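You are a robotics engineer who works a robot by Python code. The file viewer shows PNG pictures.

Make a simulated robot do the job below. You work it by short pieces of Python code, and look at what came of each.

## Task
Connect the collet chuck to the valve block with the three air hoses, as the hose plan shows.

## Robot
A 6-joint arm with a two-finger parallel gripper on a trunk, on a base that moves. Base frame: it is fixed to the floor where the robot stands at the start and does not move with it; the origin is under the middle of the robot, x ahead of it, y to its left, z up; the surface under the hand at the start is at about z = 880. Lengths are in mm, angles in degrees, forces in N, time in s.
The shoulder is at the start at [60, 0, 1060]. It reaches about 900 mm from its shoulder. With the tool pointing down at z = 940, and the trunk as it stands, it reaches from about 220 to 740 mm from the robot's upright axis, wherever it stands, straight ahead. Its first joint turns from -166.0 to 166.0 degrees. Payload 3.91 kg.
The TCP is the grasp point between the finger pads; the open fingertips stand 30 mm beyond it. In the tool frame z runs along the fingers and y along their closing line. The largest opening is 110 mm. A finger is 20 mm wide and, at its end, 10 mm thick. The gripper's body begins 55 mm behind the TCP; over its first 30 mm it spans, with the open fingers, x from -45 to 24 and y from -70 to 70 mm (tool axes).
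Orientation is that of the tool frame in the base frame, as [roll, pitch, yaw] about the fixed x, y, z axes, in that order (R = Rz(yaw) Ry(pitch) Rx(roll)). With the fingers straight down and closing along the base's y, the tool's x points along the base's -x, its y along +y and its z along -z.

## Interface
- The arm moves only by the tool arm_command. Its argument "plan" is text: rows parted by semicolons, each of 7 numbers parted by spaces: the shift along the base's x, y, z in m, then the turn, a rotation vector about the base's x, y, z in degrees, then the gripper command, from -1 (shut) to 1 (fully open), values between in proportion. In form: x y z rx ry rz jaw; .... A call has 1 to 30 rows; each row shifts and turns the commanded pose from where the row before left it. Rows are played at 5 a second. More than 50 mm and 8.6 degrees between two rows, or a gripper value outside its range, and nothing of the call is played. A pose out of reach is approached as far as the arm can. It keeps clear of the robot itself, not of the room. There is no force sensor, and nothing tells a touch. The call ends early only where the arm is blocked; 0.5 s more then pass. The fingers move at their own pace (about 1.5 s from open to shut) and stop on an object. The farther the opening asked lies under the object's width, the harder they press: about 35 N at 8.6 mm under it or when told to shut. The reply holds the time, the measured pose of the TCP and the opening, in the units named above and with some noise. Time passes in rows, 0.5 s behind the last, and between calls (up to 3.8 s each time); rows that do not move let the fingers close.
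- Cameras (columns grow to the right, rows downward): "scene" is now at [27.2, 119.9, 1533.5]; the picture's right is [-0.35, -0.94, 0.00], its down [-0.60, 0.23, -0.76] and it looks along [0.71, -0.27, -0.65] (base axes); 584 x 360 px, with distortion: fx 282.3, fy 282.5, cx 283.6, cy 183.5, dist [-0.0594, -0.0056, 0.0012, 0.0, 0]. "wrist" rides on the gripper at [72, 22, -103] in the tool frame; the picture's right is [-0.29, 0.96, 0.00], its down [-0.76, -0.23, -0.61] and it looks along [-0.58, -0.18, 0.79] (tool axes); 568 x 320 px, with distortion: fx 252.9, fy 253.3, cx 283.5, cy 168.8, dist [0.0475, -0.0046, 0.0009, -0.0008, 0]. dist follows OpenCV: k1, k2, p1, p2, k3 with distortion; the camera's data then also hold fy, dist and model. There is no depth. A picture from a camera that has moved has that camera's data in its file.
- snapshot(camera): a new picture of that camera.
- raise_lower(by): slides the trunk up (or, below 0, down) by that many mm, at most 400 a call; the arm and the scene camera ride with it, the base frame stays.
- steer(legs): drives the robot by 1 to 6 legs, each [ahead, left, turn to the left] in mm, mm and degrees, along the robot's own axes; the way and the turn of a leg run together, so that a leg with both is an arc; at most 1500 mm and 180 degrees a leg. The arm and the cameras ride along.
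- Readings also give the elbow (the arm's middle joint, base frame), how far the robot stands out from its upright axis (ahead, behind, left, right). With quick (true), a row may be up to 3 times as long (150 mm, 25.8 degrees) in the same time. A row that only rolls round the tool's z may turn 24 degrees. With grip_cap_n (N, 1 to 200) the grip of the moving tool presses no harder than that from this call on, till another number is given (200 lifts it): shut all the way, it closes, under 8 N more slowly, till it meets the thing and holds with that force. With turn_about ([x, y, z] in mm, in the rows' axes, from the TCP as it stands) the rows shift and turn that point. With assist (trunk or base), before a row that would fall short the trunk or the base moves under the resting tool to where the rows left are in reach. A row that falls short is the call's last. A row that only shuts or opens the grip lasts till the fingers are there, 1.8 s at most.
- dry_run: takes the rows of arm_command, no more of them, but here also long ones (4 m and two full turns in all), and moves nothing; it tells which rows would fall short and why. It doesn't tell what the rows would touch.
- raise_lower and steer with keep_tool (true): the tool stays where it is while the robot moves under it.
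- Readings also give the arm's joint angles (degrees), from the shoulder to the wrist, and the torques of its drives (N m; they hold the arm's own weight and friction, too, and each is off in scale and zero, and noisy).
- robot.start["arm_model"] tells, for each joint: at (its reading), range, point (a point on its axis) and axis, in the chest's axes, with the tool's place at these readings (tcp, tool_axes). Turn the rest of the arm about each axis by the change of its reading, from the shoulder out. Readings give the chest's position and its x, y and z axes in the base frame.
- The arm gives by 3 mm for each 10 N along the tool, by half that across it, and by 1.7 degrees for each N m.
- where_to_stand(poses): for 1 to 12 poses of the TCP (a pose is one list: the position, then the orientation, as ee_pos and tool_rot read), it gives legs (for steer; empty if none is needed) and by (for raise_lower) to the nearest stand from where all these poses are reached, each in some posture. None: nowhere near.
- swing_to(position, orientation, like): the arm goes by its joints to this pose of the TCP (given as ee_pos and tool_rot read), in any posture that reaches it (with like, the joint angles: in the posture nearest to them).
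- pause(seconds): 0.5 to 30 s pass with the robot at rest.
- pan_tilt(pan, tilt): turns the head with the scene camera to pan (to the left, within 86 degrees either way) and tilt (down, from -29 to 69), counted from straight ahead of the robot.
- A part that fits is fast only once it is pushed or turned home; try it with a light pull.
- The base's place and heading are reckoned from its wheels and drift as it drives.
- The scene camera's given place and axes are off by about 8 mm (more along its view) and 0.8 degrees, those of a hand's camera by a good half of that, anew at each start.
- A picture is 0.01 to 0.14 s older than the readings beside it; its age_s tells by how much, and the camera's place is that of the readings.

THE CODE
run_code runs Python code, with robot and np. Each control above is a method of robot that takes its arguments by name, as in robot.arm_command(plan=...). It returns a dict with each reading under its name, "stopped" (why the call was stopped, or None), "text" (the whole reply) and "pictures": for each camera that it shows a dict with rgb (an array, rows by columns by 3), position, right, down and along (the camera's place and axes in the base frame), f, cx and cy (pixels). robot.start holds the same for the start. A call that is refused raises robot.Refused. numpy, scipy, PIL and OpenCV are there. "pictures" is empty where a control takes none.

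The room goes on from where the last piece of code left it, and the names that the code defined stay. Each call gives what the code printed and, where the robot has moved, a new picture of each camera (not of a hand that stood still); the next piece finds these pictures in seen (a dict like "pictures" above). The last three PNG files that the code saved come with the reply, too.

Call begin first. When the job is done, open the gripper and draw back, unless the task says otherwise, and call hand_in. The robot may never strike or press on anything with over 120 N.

Request:
begin()

```text
The code runs in /workdir/runs/start0.
clock: 0.0
ee_pos: [325.7, -268.6, 1255.4]
tool_rot: [180.0, 0.1, 180.0]
finger_gap: 109.9
joint angles: [45.2, 11.4, 0.0, 67.2, 0.0, 101.4, -45.2]
joint torques: [-0.7, -12.24, 0.93, -8.47, -0.1, 0.15, 0.04]
elbow: [88.1, -31.9, 1424.0]
trunk travel left (down, up): [-500.0, 90.0]
robot x, y, heading: [-0.8, 1.0, 0.1]
stands out: [381.0, 296.0, 296.0, 338.0]
chest position: [-0.2, -0.1, 1060.7]
chest axes: [[1.0, 0.0, -0.0002], [0.0, 1.0, 0.0], [0.0002, 0.0, 1.0]]
head pan, tilt: [-20.7, 40.2]
at 0 s; pictures: scene, wrist
```

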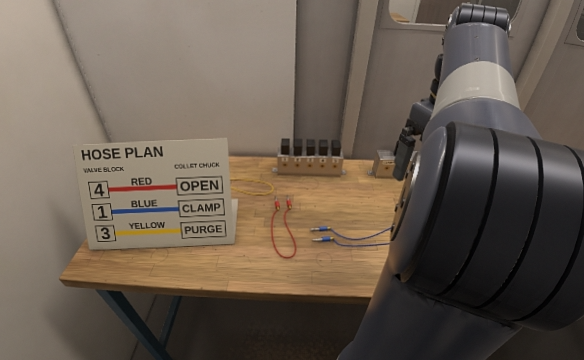

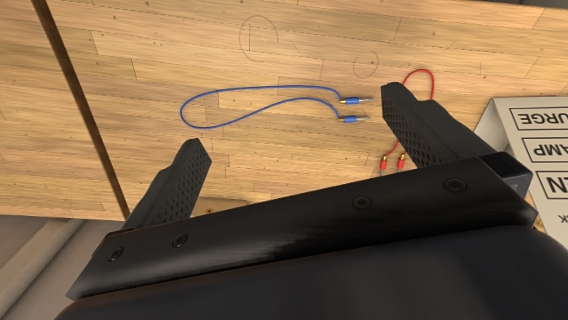

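```python
import cv2, json
from PIL import Image
s=robot.start
for k,v in s.items():
    if k!='pictures': print(k, v)
for k,p in s['pictures'].items():
    print(k,{a:b for a,b in p.items() if a!='rgb'})
def save(p,name,scale=3,box=None):
    im=p['rgb'] if isinstance(p,dict) else p
    if box: im=im[box[1]:box[3],box[0]:box[2]]
    im=cv2.resize(im,None,fx=scale,fy=scale,interpolation=cv2.INTER_CUBIC)
    Image.fromarray(im).save(name)
save(s['pictures']['scene'],'a.png',3)
save(s['pictures']['wrist'],'b.png',3)
```

```text
stopped None
text clock: 0.0
ee_pos: [325.7, -268.6, 1255.4]
tool_rot: [180.0, 0.1, 180.0]
finger_gap: 109.9
joint angles: [45.2, 11.4, 0.0, 67.2, 0.0, 101.4, -45.2]
joint torques: [-0.7, -12.24, 0.93, -8.47, -0.1, 0.15, 0.04]
elbow: [88.1, -31.9, 1424.0]
trunk travel left (down, up): [-500.0, 90.0]
robot x, y, heading: [-0.8, 1.0, 0.1]
stands out: [381.0, 296.0, 296.0, 338.0]
chest position: [-0.2, -0.1, 1060.7]
chest axes: [[1.0, 0.0, -0.0002], [0.0, 1.0, 0.0], [0.0002, 0.0, 1.0]]
head pan, tilt: [-20.7, 40.2]
clock 0.0
ee_pos [325.7, -268.6, 1255.4]
tool_rot [180.0, 0.1, 180.0]
finger_gap 109.9
joint angles [45.2, 11.4, 0.0, 67.2, 0.0, 101.4, -45.2]
joint torques [-0.7, -12.24, 0.93, -8.47, -0.1, 0.15, 0.04]
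elbow [88.1, -31.9, 1424.0]
trunk travel left (down, up) [-500.0, 90.0]
robot x, y, heading [-0.8, 1.0, 0.1]
stands out [381.0, 296.0, 296.0, 338.0]
chest position [-0.2, -0.1, 1060.7]
chest axes [[1.0, 0.0, -0.0002], [0.0, 1.0, 0.0], [0.0002, 0.0, 1.0]]
head pan, tilt [-20.7, 40.2]
arm_model {'at': [45.25, 11.37, 0.0, 67.18, 0.0, 101.44, -45.25], 'range': [[-164.0, 164.0], [-84.0, 118.0], [0.0, 0.0], [2.0, 152.0], [-164.0, 164.0], [-115.0, 115.0], [-172.0, 172.0]], 'point': [[59.8, 0.0, -165.5], [59.8, 0.0, 0.2], [74.9, -15.2, 107.2], [89.6, -30.0, 362.9], [167.9, -109.1, 354.9], [325.6, -268.1, 400.2], [325.6, -268.1, 330.2]], 'axis': [[0.0002, 0.0, -1.0], [0.7102, 0.704, 0.0001], [0.0, 0.0, 0.0], [0.7102, 0.704, 0.0001], [0.69, -0.696, 0.1985], [0.7102, 0.704, 0.0001], [0.0001, -0.0001, -1.0]], 'slides': [False, False, False, False, False, False, False], 'tcp': [325.6, -268.1, 195.2], 'tool_axes': [[-1.0, 0.0, -0.0001], [0.0, 1.0, -0.0001], [0.0001, -0.0001, -1.0]]}
scene {'position': array([  27.2,  119.9, 1533.5]), 'right': array([-0.3539, -0.9353,  0.    ]), 'down': array([-0.6033,  0.2283, -0.7641]), 'along': array([ 0.7146, -0.2704, -0.6451]), 'f': 282.3, 'cx': 283.6, 'cy': 183.5, 'fy': 282.5, 'dist': array([-0.0594, -0.0056,  0.0012,  0.    ,  0.    ]), 'model': 'radial', 'age_s': 0.024}
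wrist {'position': array([ 254.1, -246.7, 1357.4]), 'right': array([ 0.2905,  0.9569, -0.0015]), 'down': array([ 0.7608, -0.2301,  0.6068]), 'along': array([ 0.5803, -0.1774, -0.7949]), 'f': 252.9, 'cx': 283.5, 'cy': 168.8, 'fy': 253.3, 'dist': array([ 0.0475, -0.0046,  0.0009, -0.0008,  0.    ]), 'model': 'radial', 'age_s': 0.039}
at 0 s; pictures: a.png, b.png
```

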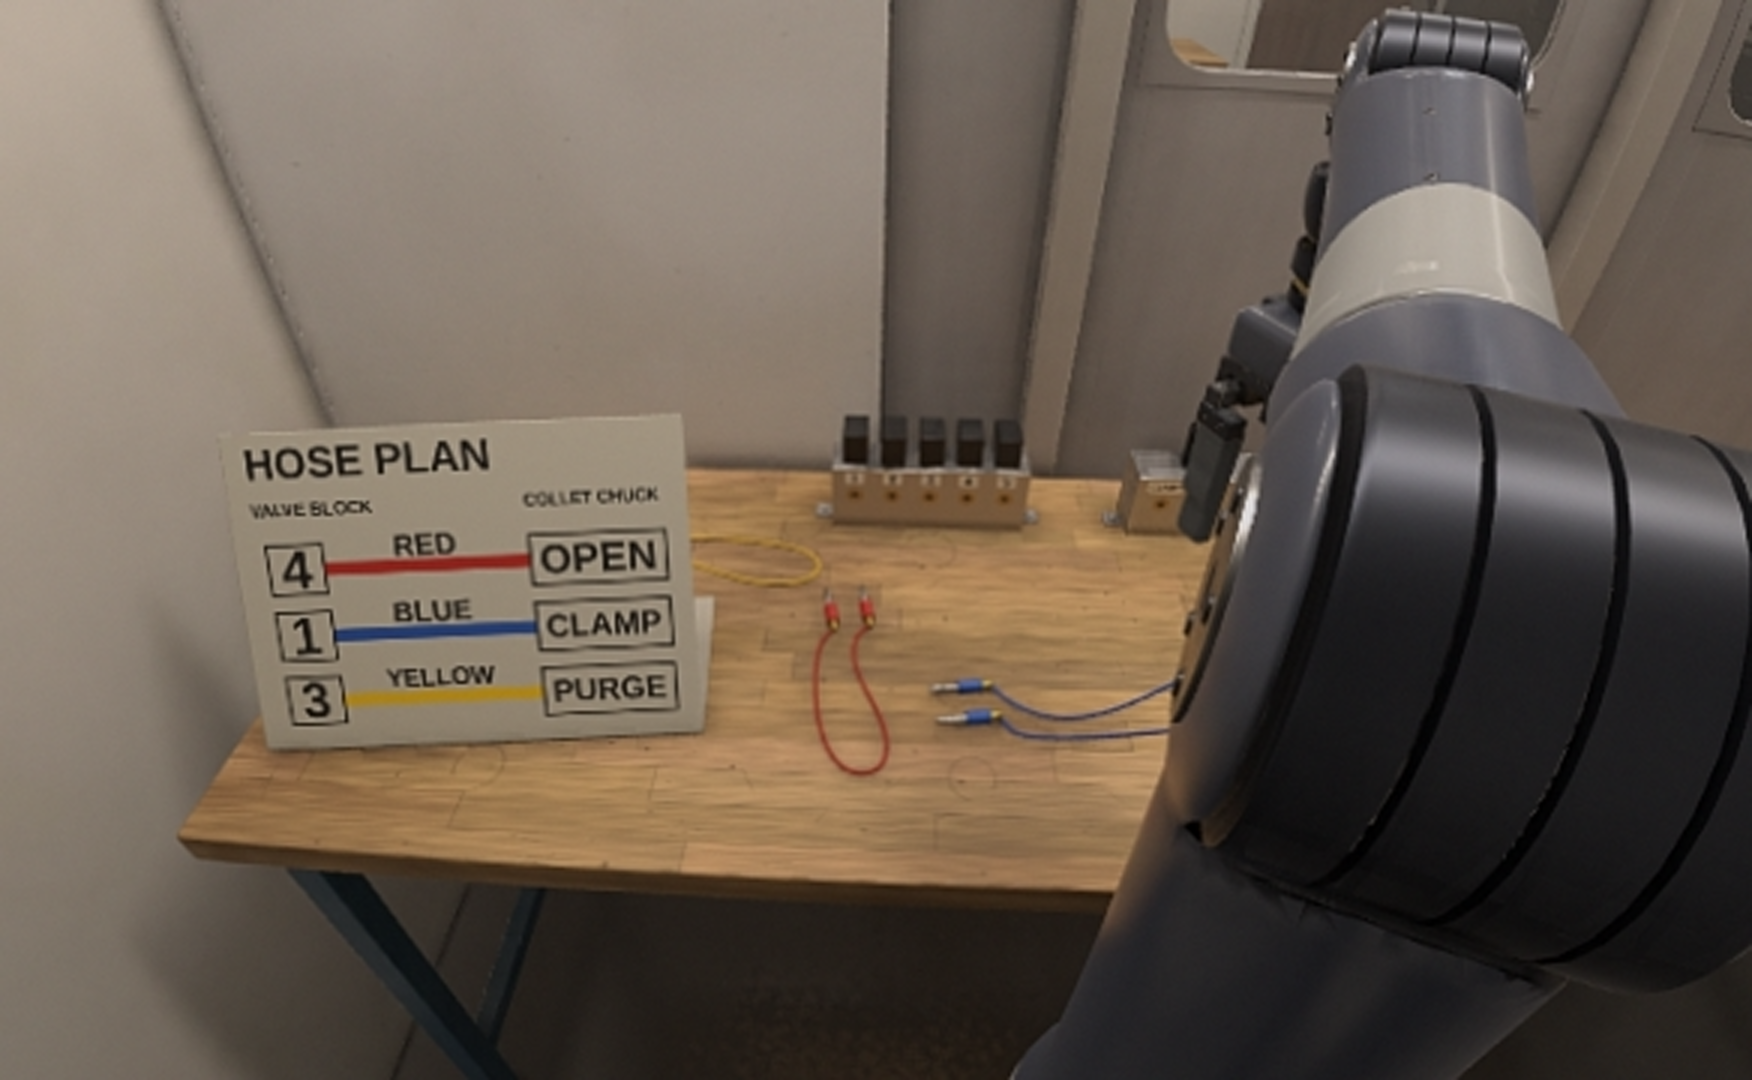

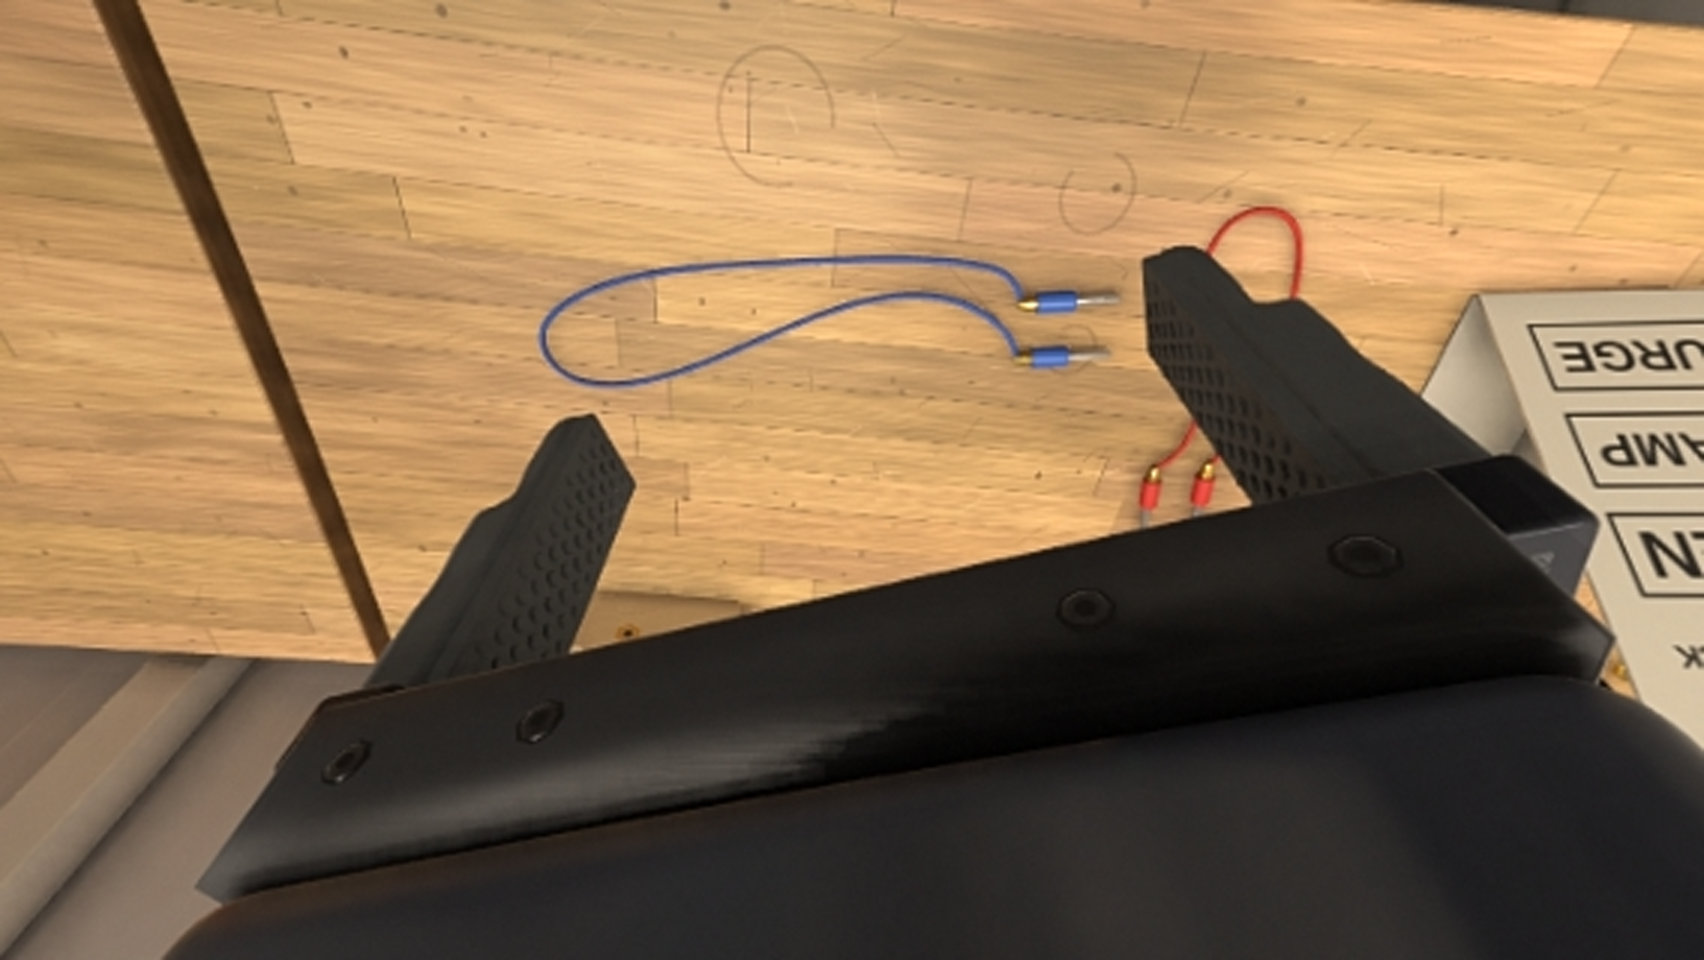

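```python
from scipy.spatial.transform import Rotation as Rot
def K(p): return np.array([[p['f'],0,p['cx']],[0,p['fy'],p['cy']],[0,0,1.]])
def camR(p): return np.array([p['right'],p['down'],p['along']]).T
def ray(p,u,v):
    x=cv2.undistortPoints(np.array([[[u,v]]],float),K(p),np.array(p['dist'],float))[0,0]
    d=camR(p)@np.array([x[0],x[1],1]); return np.array(p['position'],float),d/np.linalg.norm(d)
def onz(p,u,v,z=880):
    o,d=ray(p,u,v); return o+d*(z-o[2])/d[2]
def proj(p,X):
    X=np.atleast_2d(np.array(X,float)); c=(X-p['position'])@camR(p)
    uv,_=cv2.projectPoints(c,np.zeros(3),np.zeros(3),K(p),np.array(p['dist'],float)); return uv[:,0,:].squeeze()
def tri(obs):
    A=np.zeros((3,3));b=np.zeros(3)
    for p,u,v in obs:
        o,d=ray(p,u,v); M=np.eye(3)-np.outer(d,d); A+=M; b+=M@o
    X=np.linalg.solve(A,b)
    return X,[np.round(proj(p,X)-[u,v],2) for p,u,v in obs]
np.set_printoptions(precision=2,suppress=True,linewidth=160)
S0=s['pictures']['scene'];W0=s['pictures']['wrist']
for n,(u,v) in dict(vbL=(833,522),vbR=(1025,527),chL=(1125,530),red1=(830,610),red2=(866,607),blue1=(972,686),blue2=(982,717),signL=(268,748),signR=(703,733),signRb=(714,598),tabFL=(180,836),tabF=(1100,890),tabB=(700,468),tabB2=(1100,480),yel=(820,568)).items():
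    print(n,onz(S0,u/3,v/3))
print(tri([(S0,972/3,686/3),(W0,1050/3,357/3)]))
print(tri([(S0,982/3,717/3),(W0,1056/3,301/3)]))
print(tri([(S0,830/3,610/3),(W0,1202/3,490/3)]))
print(tri([(S0,866/3,607/3),(W0,1150/3,494/3)]))
```

```text
vbL [ 810.4  -152.75  880.  ]
vbR [ 716.95 -372.1   880.  ]
chL [ 667.81 -486.01  880.  ]
red1 [664.04 -96.51 880.  ]
red2 [ 654.4  -135.45  880.  ]
blue1 [ 510.13 -193.43  880.  ]
blue2 [ 471.32 -184.64  880.  ]
signL [674.89 475.75 880.  ]
signR [548.41  73.8  880.  ]
signRb [728.24  18.96 880.  ]
tabFL [595.59 542.21 880.  ]
tabF [ 276.09 -192.62  880.  ]
tabB [985.67 -24.1  880.  ]
tabB2 [ 769.91 -517.06  880.  ]
yel [ 734.23 -109.18  880.  ]
(array([ 507.45, -187.9 ,  891.38]), [array([-0.89, -1.35]), array([-1.12, -2.13])])
(array([ 469.78, -179.22,  890.8 ]), [array([-1.04, -1.43]), array([-1.3 , -2.33])])
(array([654.93, -93.01, 890.89]), [array([-0.12, -0.29]), array([-0.19, -0.47])])
(array([ 645.12, -130.82,  892.48]), [array([-0.23, -0.54]), array([-0.34, -0.83])])
at 0 s; pictures: none, as the robot has not moved
```

```python
state={'r':s,'jaw':1.0}
def Rm(rpy): return Rot.from_euler('xyz',rpy,degrees=True).as_matrix()
def rpy(R): return Rot.from_matrix(R).as_euler('xyz',degrees=True)
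def Rz(a): return Rot.from_euler('z',a,degrees=True).as_matrix()
def Ry(a): return Rot.from_euler('y',a,degrees=True).as_matrix()
def Rx(a): return Rot.from_euler('x',a,degrees=True).as_matrix()
R0=np.diag([-1.,1,-1])
def ori(yaw,tilt=0,roll=0):
    # tool leaning so that fingers point forward (along yaw) by tilt
    return Rz(yaw)@Rx(roll)@Ry(-tilt)@R0
def cur():
    r=state['r']; return np.array(r['ee_pos'],float),Rm(r['tool_rot'])
def rows(p0,R0_,p1,R1,jaw,step=40,astep=7):
    dp=np.array(p1,float)-p0; rv=Rot.from_matrix(R1@R0_.T).as_rotvec(degrees=True)
    n=int(max(1,np.ceil(np.linalg.norm(dp)/step),np.ceil(np.linalg.norm(rv)/astep)))
    return [list(dp/n/1000)+list(rv/n)+[jaw]]*n
def fmt(rs): return '; '.join(' '.join('%.6f'%x for x in r) for r in rs)
def brief(r):
    print('t',r['clock'],'pos',r['ee_pos'],'rot',r['tool_rot'],'gap',r['finger_gap'],'q',r['joint angles'],'stopped',r['stopped'])
def play(rs,verbose=True,**kw):
    r=None
    for i in range(0,len(rs),30):
        r=robot.arm_command(plan=fmt(rs[i:i+30]),**kw); state['r']=r
        if r['stopped']: print('STOP',r['text']); break
    if verbose: brief(r)
    return r
def go(p,R=None,jaw=None,step=40,astep=7,verbose=True,**kw):
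    p0,Rc=cur()
    if R is None: R=Rc
    if jaw is not None: state['jaw']=jaw
    return play(rows(p0,Rc,p,R,state['jaw'],step,astep),verbose,**kw)
def dry(p,R):
    p0,Rc=cur()
    r=robot.dry_run(plan=fmt(rows(p0,Rc,p,R,state['jaw'],100,20))); print(r['text']); return r
print(ori(-23,25))
dry([520,-330,1100],ori(-23,25))
r=go([520,-330,1100],ori(-23,25))
print(r['text']); print(r['pictures'].keys())
```

```text
[[-0.83  0.39  0.39]
 [ 0.35  0.92 -0.17]
 [-0.42  0.   -0.91]]
every row is in reach
t 2.6 pos [521.2, -328.4, 1099.7] rot [-179.8, 24.8, 156.9] gap 109.9 q [37.8, 30.7, 0.0, 71.7, 7.5, 53.6, -18.0] stopped None
clock: 2.6
ee_pos: [521.2, -328.4, 1099.7]
tool_rot: [-179.8, 24.8, 156.9]
finger_gap: 109.9
joint angles: [37.8, 30.7, 0.0, 71.7, 7.5, 53.6, -18.0]
joint torques: [-0.41, -20.13, 0.99, -8.31, -0.01, -0.27, 0.0]
elbow: [183.8, -98.6, 1387.8]
joints allow a turn about the tool's z of: [190.0, -150.0]
trunk travel left (down, up): [-500.0, 90.0]
robot x, y, heading: [-0.8, 1.0, 0.1]
stands out: [566.0, 296.0, 296.0, 398.0]
chest position: [0.2, -0.3, 1060.7]
chest axes: [[1.0, 0.0, -0.0006], [0.0, 1.0, 0.0002], [0.0006, -0.0002, 1.0]]
head pan, tilt: [-20.7, 40.2]
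dict_keys([])
at 3 s; pictures: scene, wrist
```

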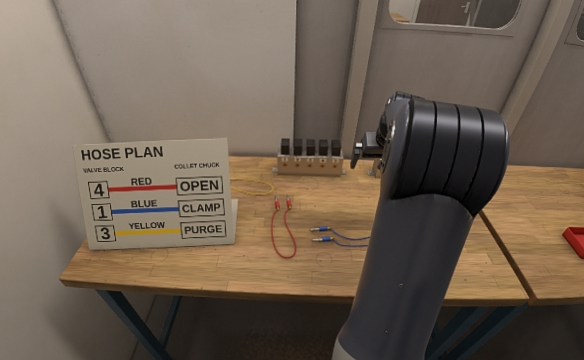

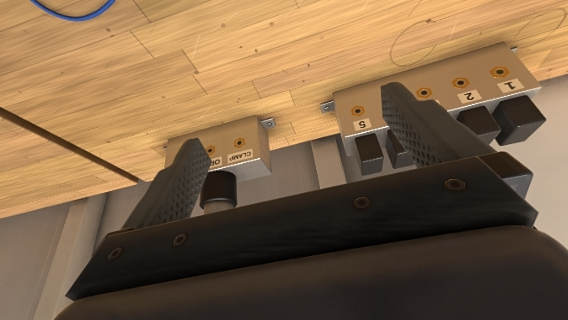

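```python
W1=seen['wrist'];S1=seen['scene']
save(W1,'a.png',3)
def snap(cam='wrist'):
    r=robot.snapshot(camera=cam); state['r']=r if 'ee_pos' in r else state['r']
    p=r['pictures'][cam]; p['ee']=np.array(state['r']['ee_pos']); p['rot']=np.array(state['r']['tool_rot']); return p
for z in [880,1050,1100,1150]: print(onz(S0,222/3,435/3,z),onz(S0,680/3,414/3,z))
dry([640,-30,1250],ori(-23,-10))
dry([640,-30,1250],ori(-23,0))
```

```text
[1336.44  631.57  880.  ] [1135.03  -27.85  880.  ]
[ 995.86  498.46 1050.  ] [ 846.84   10.59 1050.  ]
[ 895.68  459.32 1100.  ] [ 762.08   21.89 1100.  ]
[ 795.51  420.17 1150.  ] [ 677.32   33.19 1150.  ]
would fall short: row 4 (row 4: joint 5 at its end (1 is at the shoulder); short by 67.0 mm and 6.0 degrees; no clear posture reaches the last pose from here; it does with the base 200.0 mm ahead and 0.0 to the left; it does with the tool turned by [11.0, -28.0, -4.0] degrees about the base axes; with assist the robot looks for a place from which the rows are in reach)
would fall short: row 4 (row 4: joint 5 at its end (1 is at the shoulder); short by 19.0 mm and 1.0 degrees; the last pose is in reach with the trunk moved by 50.0 mm; with assist the robot looks for a place from which the rows are in reach)
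at 3 s; pictures: scene, wrist, a.png
```

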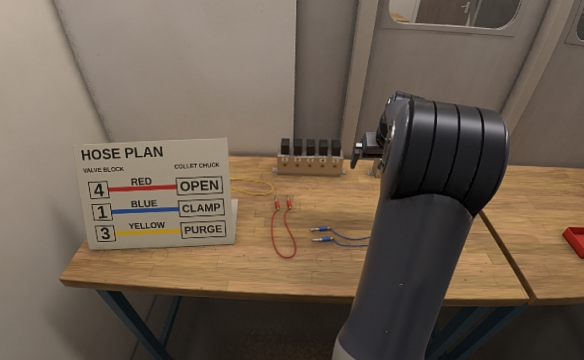

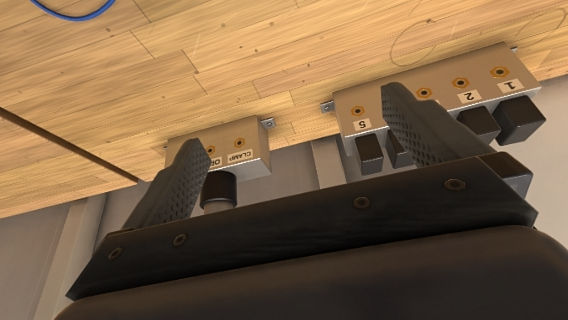

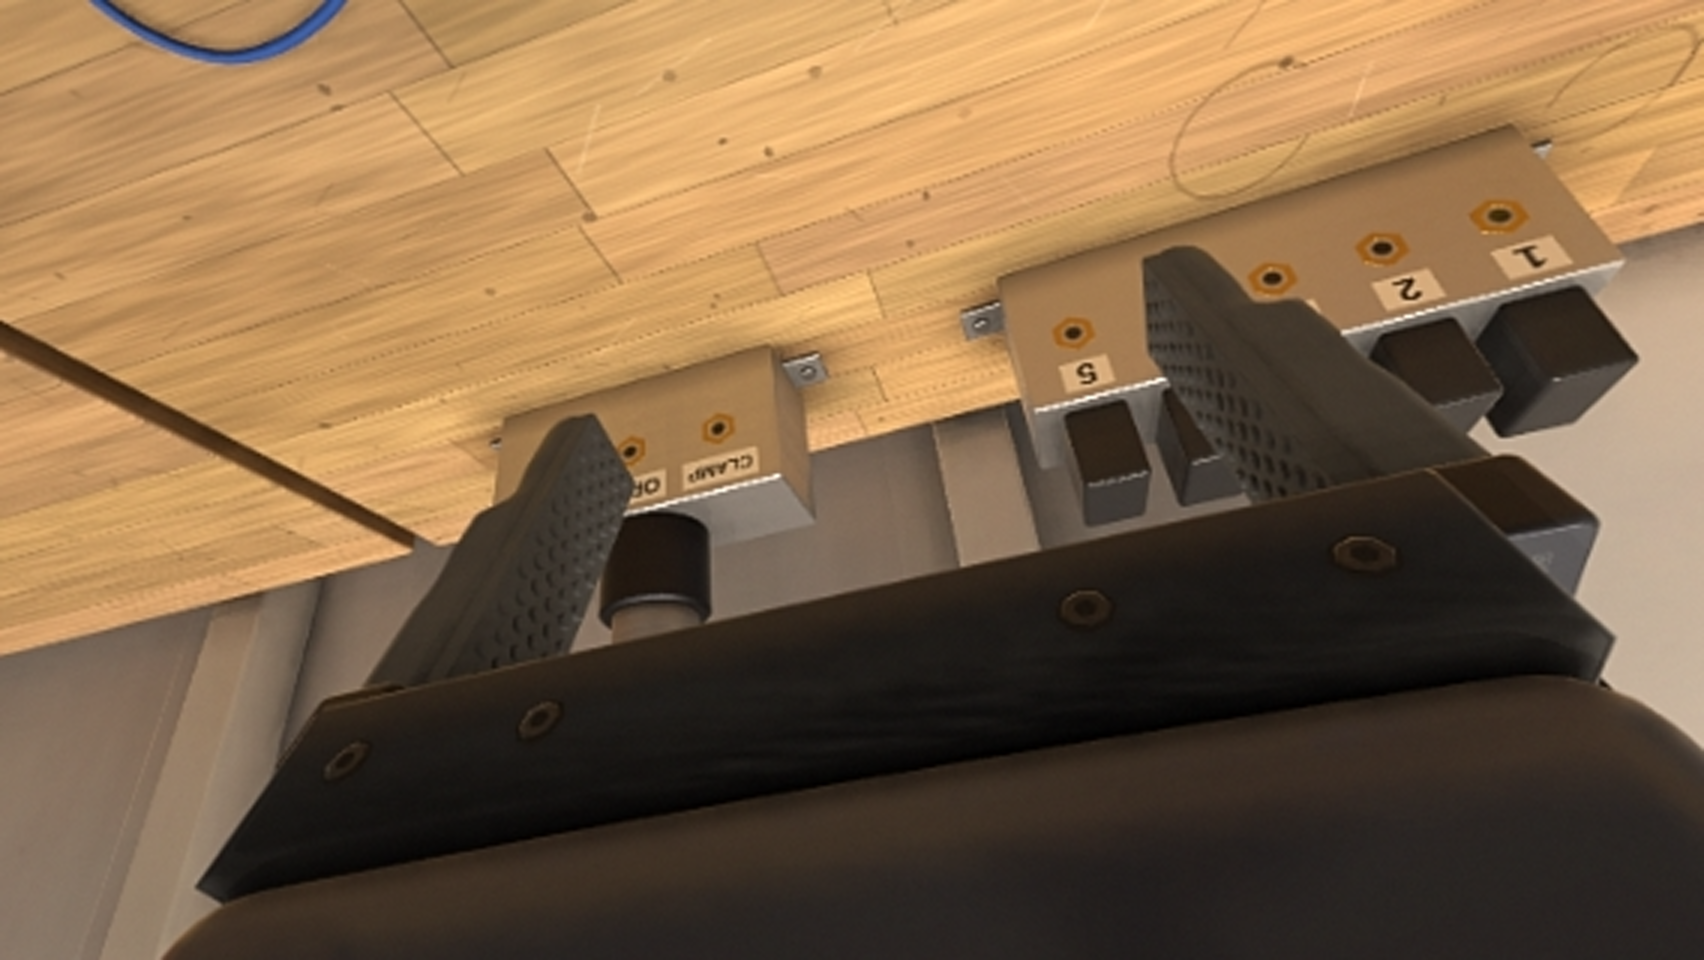

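```python
dry([680,-130,1200],ori(35,10))
r=go([680,-130,1200],ori(35,10))
W2=snap()
save(W2,'a.png',3)
```

```text
every row is in reach
t 4.9 pos [678.8, -129.8, 1200.7] rot [179.9, 10.0, -145.1] gap 109.9 q [14.5, 58.5, 0.0, 4.2, 8.2, 110.5, -46.3] stopped None
at 5 s; pictures: scene, wrist, a.png
```

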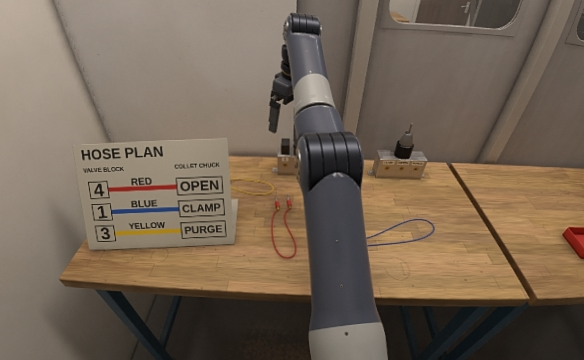

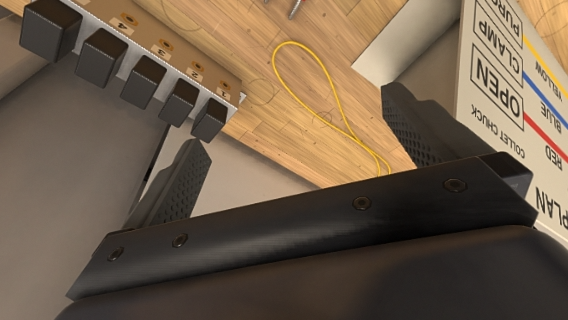

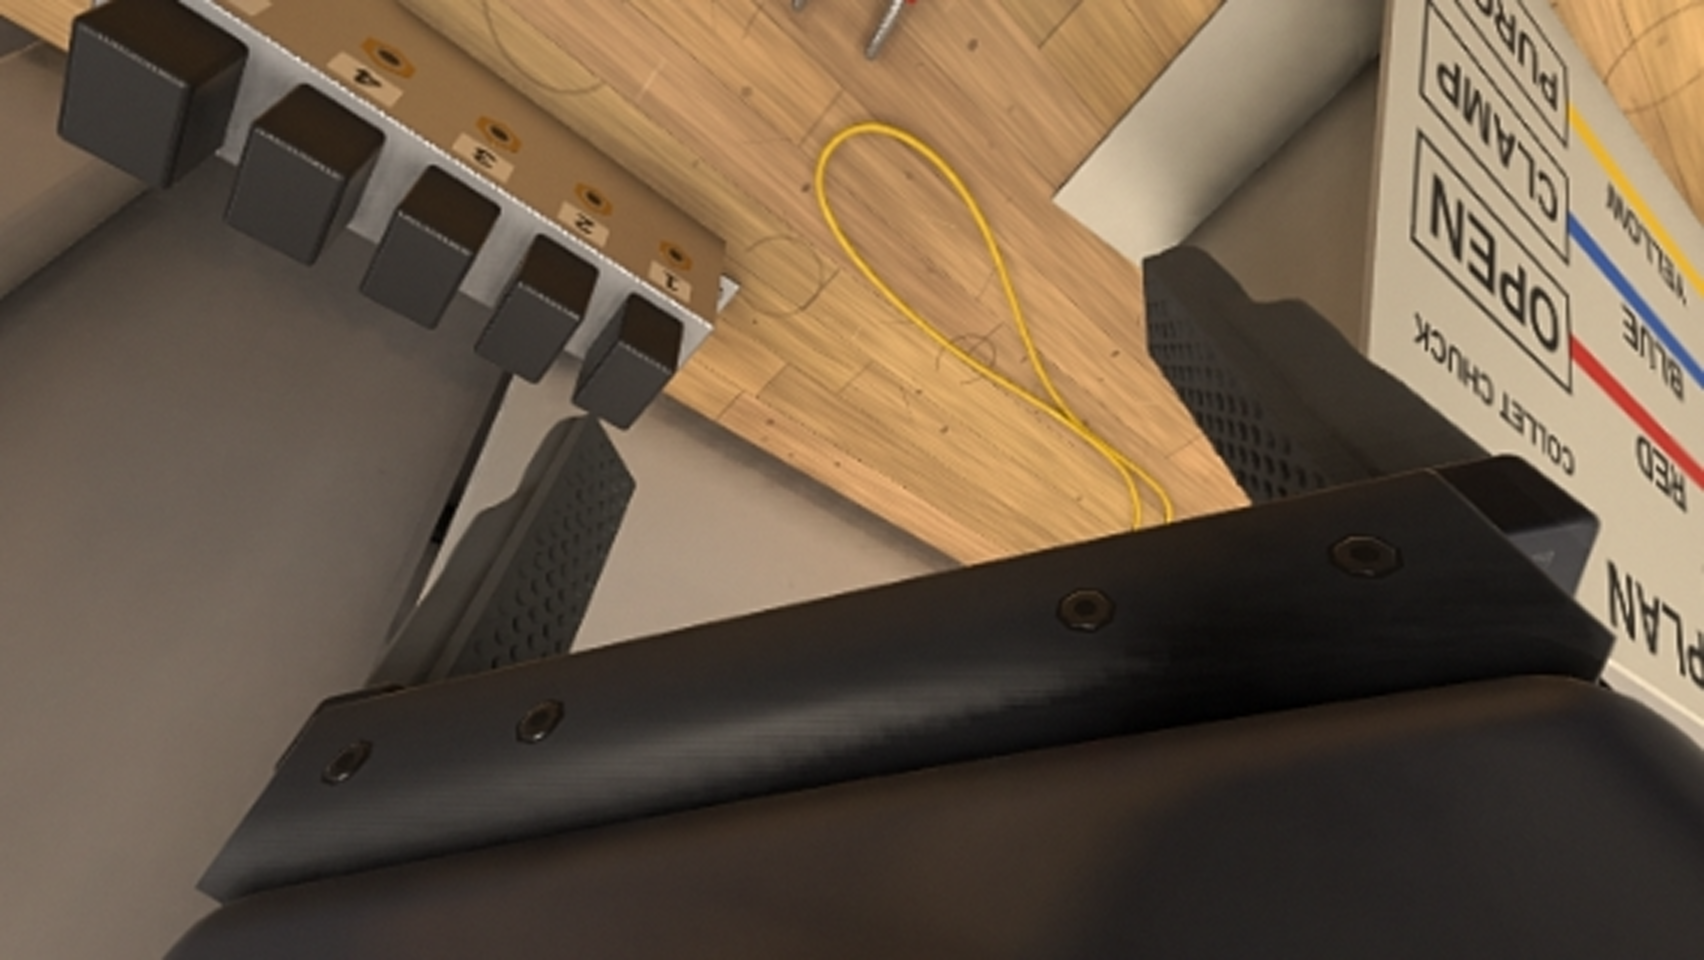

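```python
S2=seen['scene']
for n,(u,v) in dict(loop=(860,125),cross=(1075,420),e1=(1135,528),e2=(1170,520),signb=(1054,202),wall=(668,392),wall2=(955,565)).items(): print(n,onz(W2,u/3,v/3))
dry([690,-90,1200],ori(45,30))
r=go([690,-90,1200],ori(45,30))
W3=snap()
save(W3,'a.png',3)
```

```text
loop [731.57 -91.35 880.  ]
cross [875.02 121.39 880.  ]
e1 [965.72 232.68 880.  ]
e2 [949.19 255.27 880.  ]
signb [737.78  25.46 880.  ]
wall [ 929.98 -159.18  880.  ]
wall2 [1050.66  106.23  880.  ]
every row is in reach
t 6.1 pos [690.6, -91.5, 1199.3] rot [179.8, 29.8, -135.0] gap 109.9 q [16.4, 47.5, 0.0, 28.9, 26.1, 88.6, -58.7] stopped None
at 6 s; pictures: scene, wrist, a.png
```

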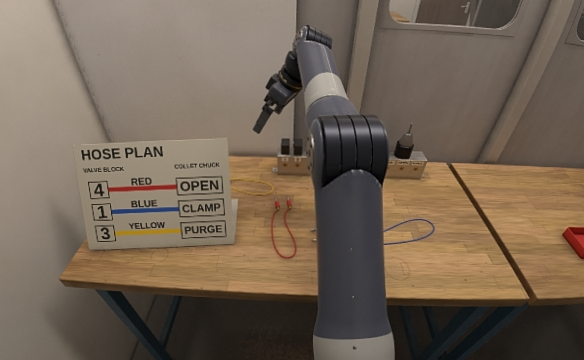

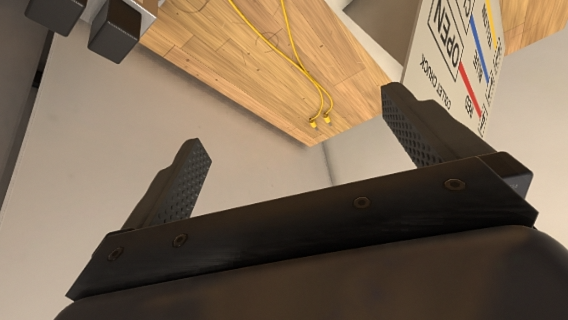

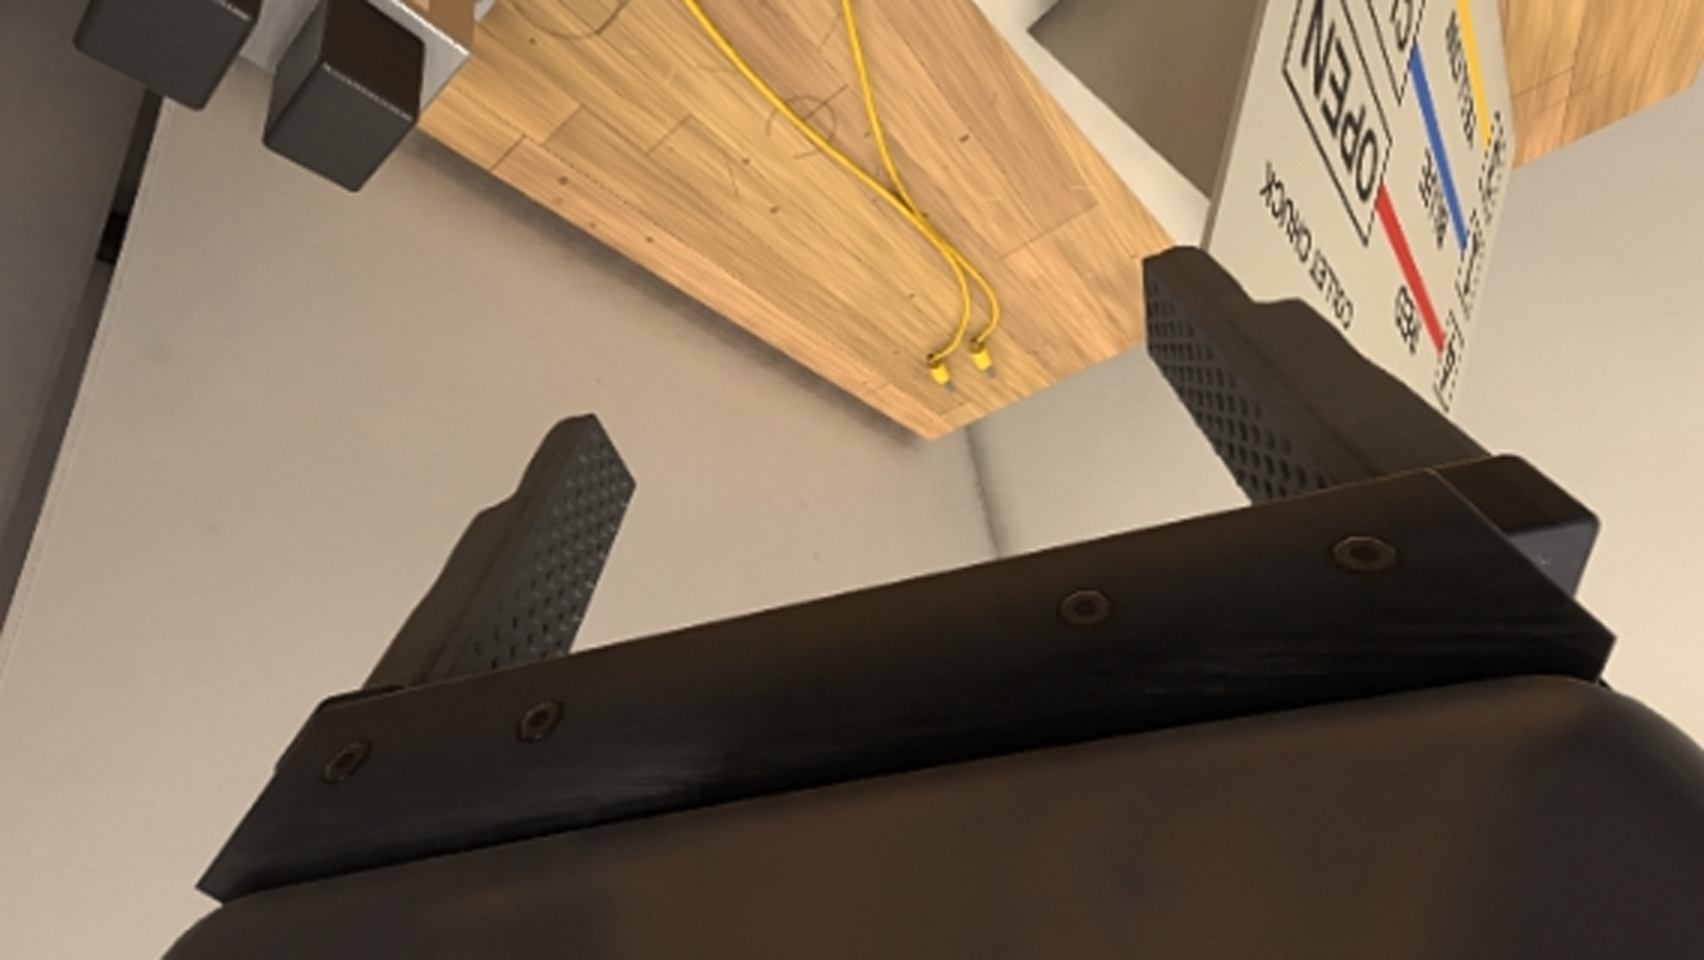

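```python
for n,(u,v) in dict(y1=(938,372),y2=(981,358),corner=(930,440)).items(): print(n,onz(W3,u/3,v/3,887))
r=go([560,-250,1200],ori(-10,20))
r=go([330,-330,1200],ori(-40,10))
r=robot.pan_tilt(pan=-10,tilt=69); state['r']=r
p=snap('scene'); save(p,'a.png',2)
r=robot.pan_tilt(pan=60,tilt=60); state['r']=r
p2=snap('scene'); save(p2,'b.png',2)
r=robot.pan_tilt(pan=-86,tilt=60); state['r']=r
p3=snap('scene'); save(p3,'c.png',2)
```

```text
y1 [1021.34  248.98  887.  ]
y2 [991.01 274.02 887.  ]
corner [1128.05  317.86  887.  ]
t 8.2 pos [559.2, -251.5, 1199.7] rot [179.7, 20.1, 170.0] gap 109.9 q [29.1, 29.4, 0.0, 55.3, 6.9, 76.2, -19.7] stopped None
t 10.6 pos [331.5, -328.7, 1199.1] rot [-179.7, 10.2, 140.0] gap 109.9 q [51.3, 13.0, 0.0, 75.3, 1.6, 81.7, -11.4] stopped None
at 16 s; pictures: scene, wrist, a.png, b.png, c.png
```

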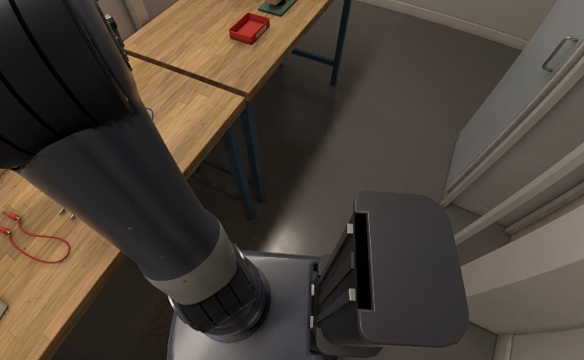

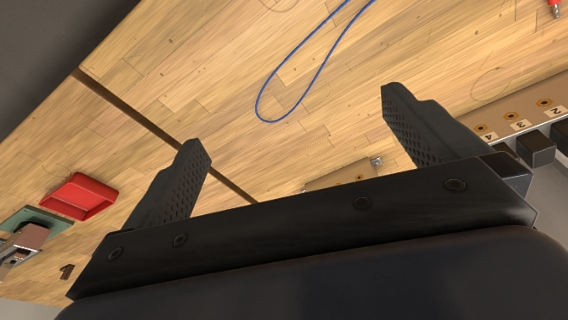

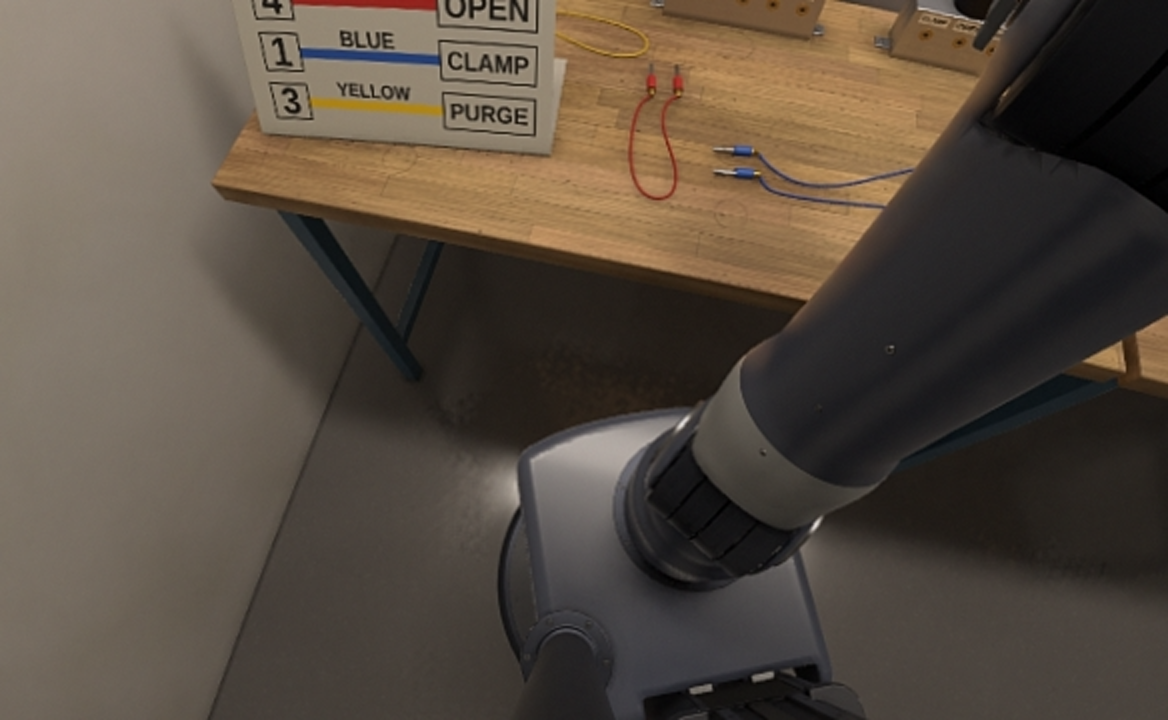

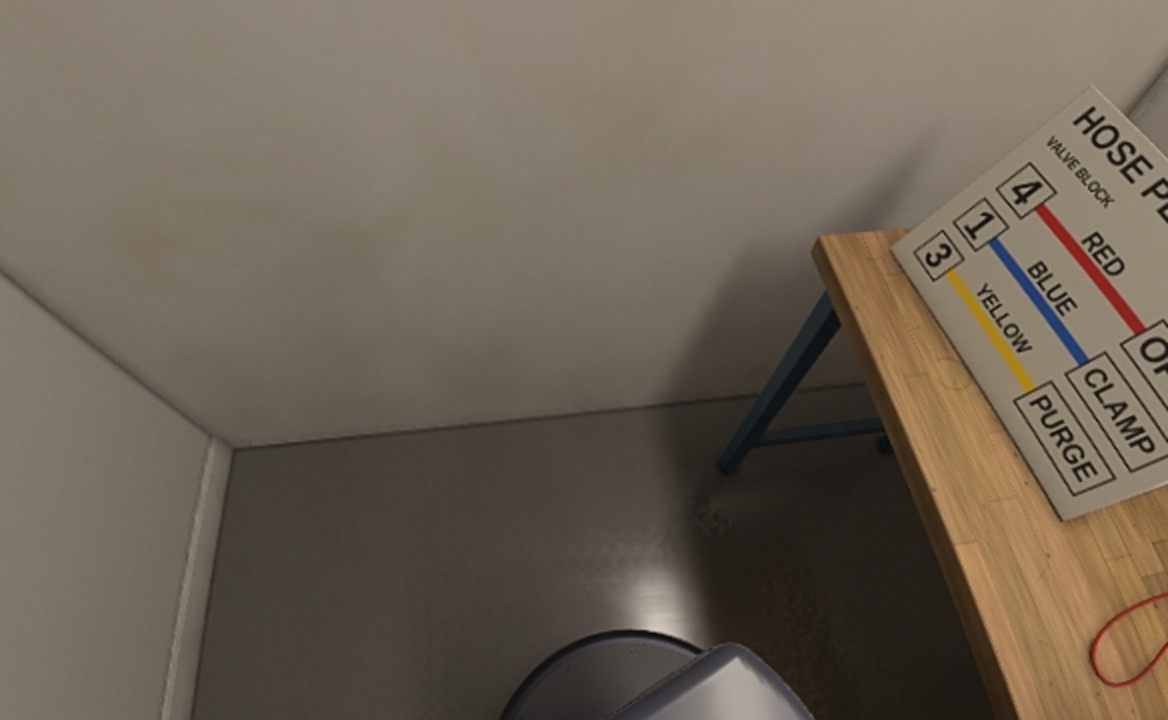

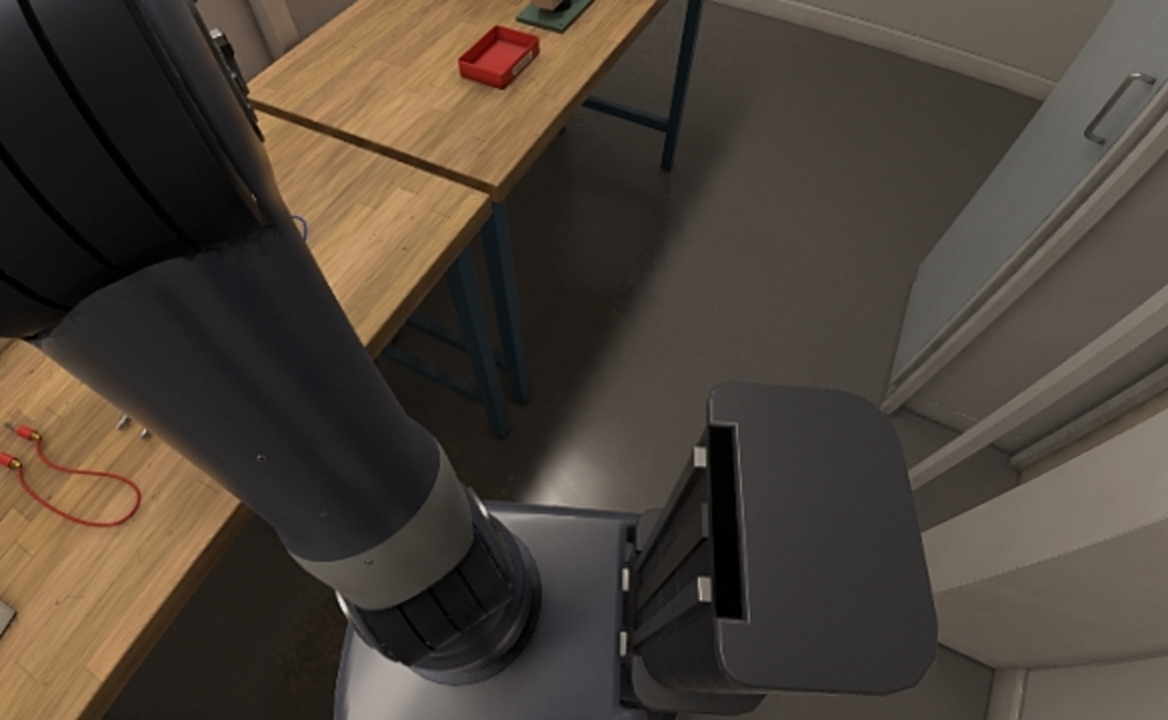

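```python
for z in (860,895):
  for uv in [(520,458),(600,422),(690,408),(790,545)]: print(z,uv,onz(p,uv[0]/2,uv[1]/2,z))
e=[onz(p,214/2,183/2),onz(p,800/2,296/2),onz(p,1120/2,375/2),onz(p3,492/2,192/2)]
print(e)
print('leg',onz(p3,500/2,435/2,0),onz(p,413/2,380/2,0))
```

```text
860 (520, 458) [143.08 171.35 860.  ]
860 (600, 422) [168.84  73.56 860.  ]
860 (690, 408) [167.   -34.13 860.  ]
860 (790, 545) [  -3.79 -103.73  860.  ]
895 (520, 458) [135.15 169.74 895.  ]
895 (600, 422) [159.49  77.35 895.  ]
895 (690, 408) [157.75 -24.41 895.  ]
895 (790, 545) [ -3.62 -90.17 895.  ]
[array([592.3 , 537.44, 880.  ]), array([ 278.53, -201.23,  880.  ]), array([ 105.31, -580.48,  880.  ]), array([ 111.86, -586.83,  880.  ])]
leg [ 184.46 -546.22    0.  ] [610.53 477.42  -0.  ]
at 16 s; pictures: none, as the robot has not moved
```

```python
r=robot.pan_tilt(pan=-5,tilt=48); state['r']=r
r=robot.steer(legs=[[0,0,-23.3],[90,-20,0]]); state['r']=r
print(r['text'])
```

```text
clock: 21.0
ee_pos: [247.0, -487.1, 1199.5]
tool_rot: [-179.6, 10.1, 116.6]
finger_gap: 109.9
joint angles: [51.2, 13.0, 0.0, 75.3, 1.6, 81.6, -11.4]
joint torques: [-0.92, -12.39, 0.92, -8.93, -0.05, -0.08, -0.01]
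elbow: [142.6, -127.6, 1425.4]
trunk travel left (down, up): [-500.0, 90.0]
robot x, y, heading: [73.5, -56.0, -23.3]
stands out: [384.0, 296.0, 296.0, 389.0]
chest position: [73.6, -54.1, 1058.7]
chest axes: [[0.9174, -0.3979, -0.0003], [0.3979, 0.9174, 0.0001], [0.0002, -0.0002, 1.0]]
head pan, tilt: [-5.0, 48.0]
at 21 s; pictures: scene, wrist
```

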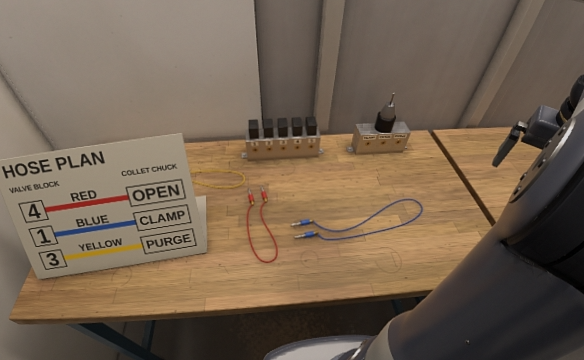

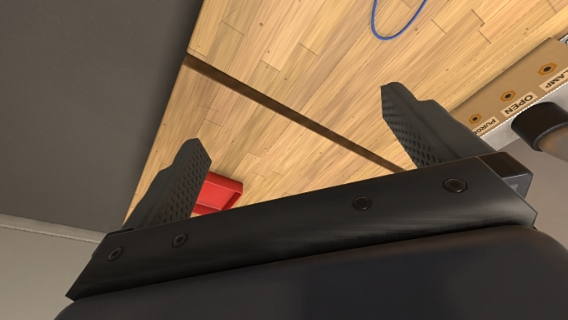

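```python
S3=seen['scene']; save(S3,'a.png',3)
YAW=-23.3
TR=Rz(YAW)
def B(a,b,z): return TR@np.array([a,b,z],float)
def T(X): return TR.T@np.array(X,float)
for n,u1,u2 in [(1,(1498,215),(676,255)),(2,(1381,248),(594,199)),(3,(1272,277),(500,133))]:
    X,e=tri([(W1,u1[0]/3,u1[1]/3),(W2,u2[0]/3,u2[1]/3)]); print(n,T(X),e)
def ona(p,u,v,a):
    o,d=ray(p,u,v); o=T(o); d=T(d); return o+d*(a-o[0])/d[0]
for uv in [(1072,332),(717,428),(629,451)]: print(ona(W1,uv[0]/3,uv[1]/3,800))
```

```text
1 [804.7  160.98 928.76] [array([ 1.48, -1.31]), array([-1.2 ,  0.22])]
2 [805.08 116.66 929.01] [array([ 1.25, -1.24]), array([-1.3,  0.2])]
3 [804.82  72.34 928.98] [array([ 0.98, -1.1 ]), array([-1.34,  0.14])]
[800.   -18.73 934.63]
[ 800.   -197.88  935.91]
[ 800.   -246.89  935.98]
at 21 s; pictures: a.png
```

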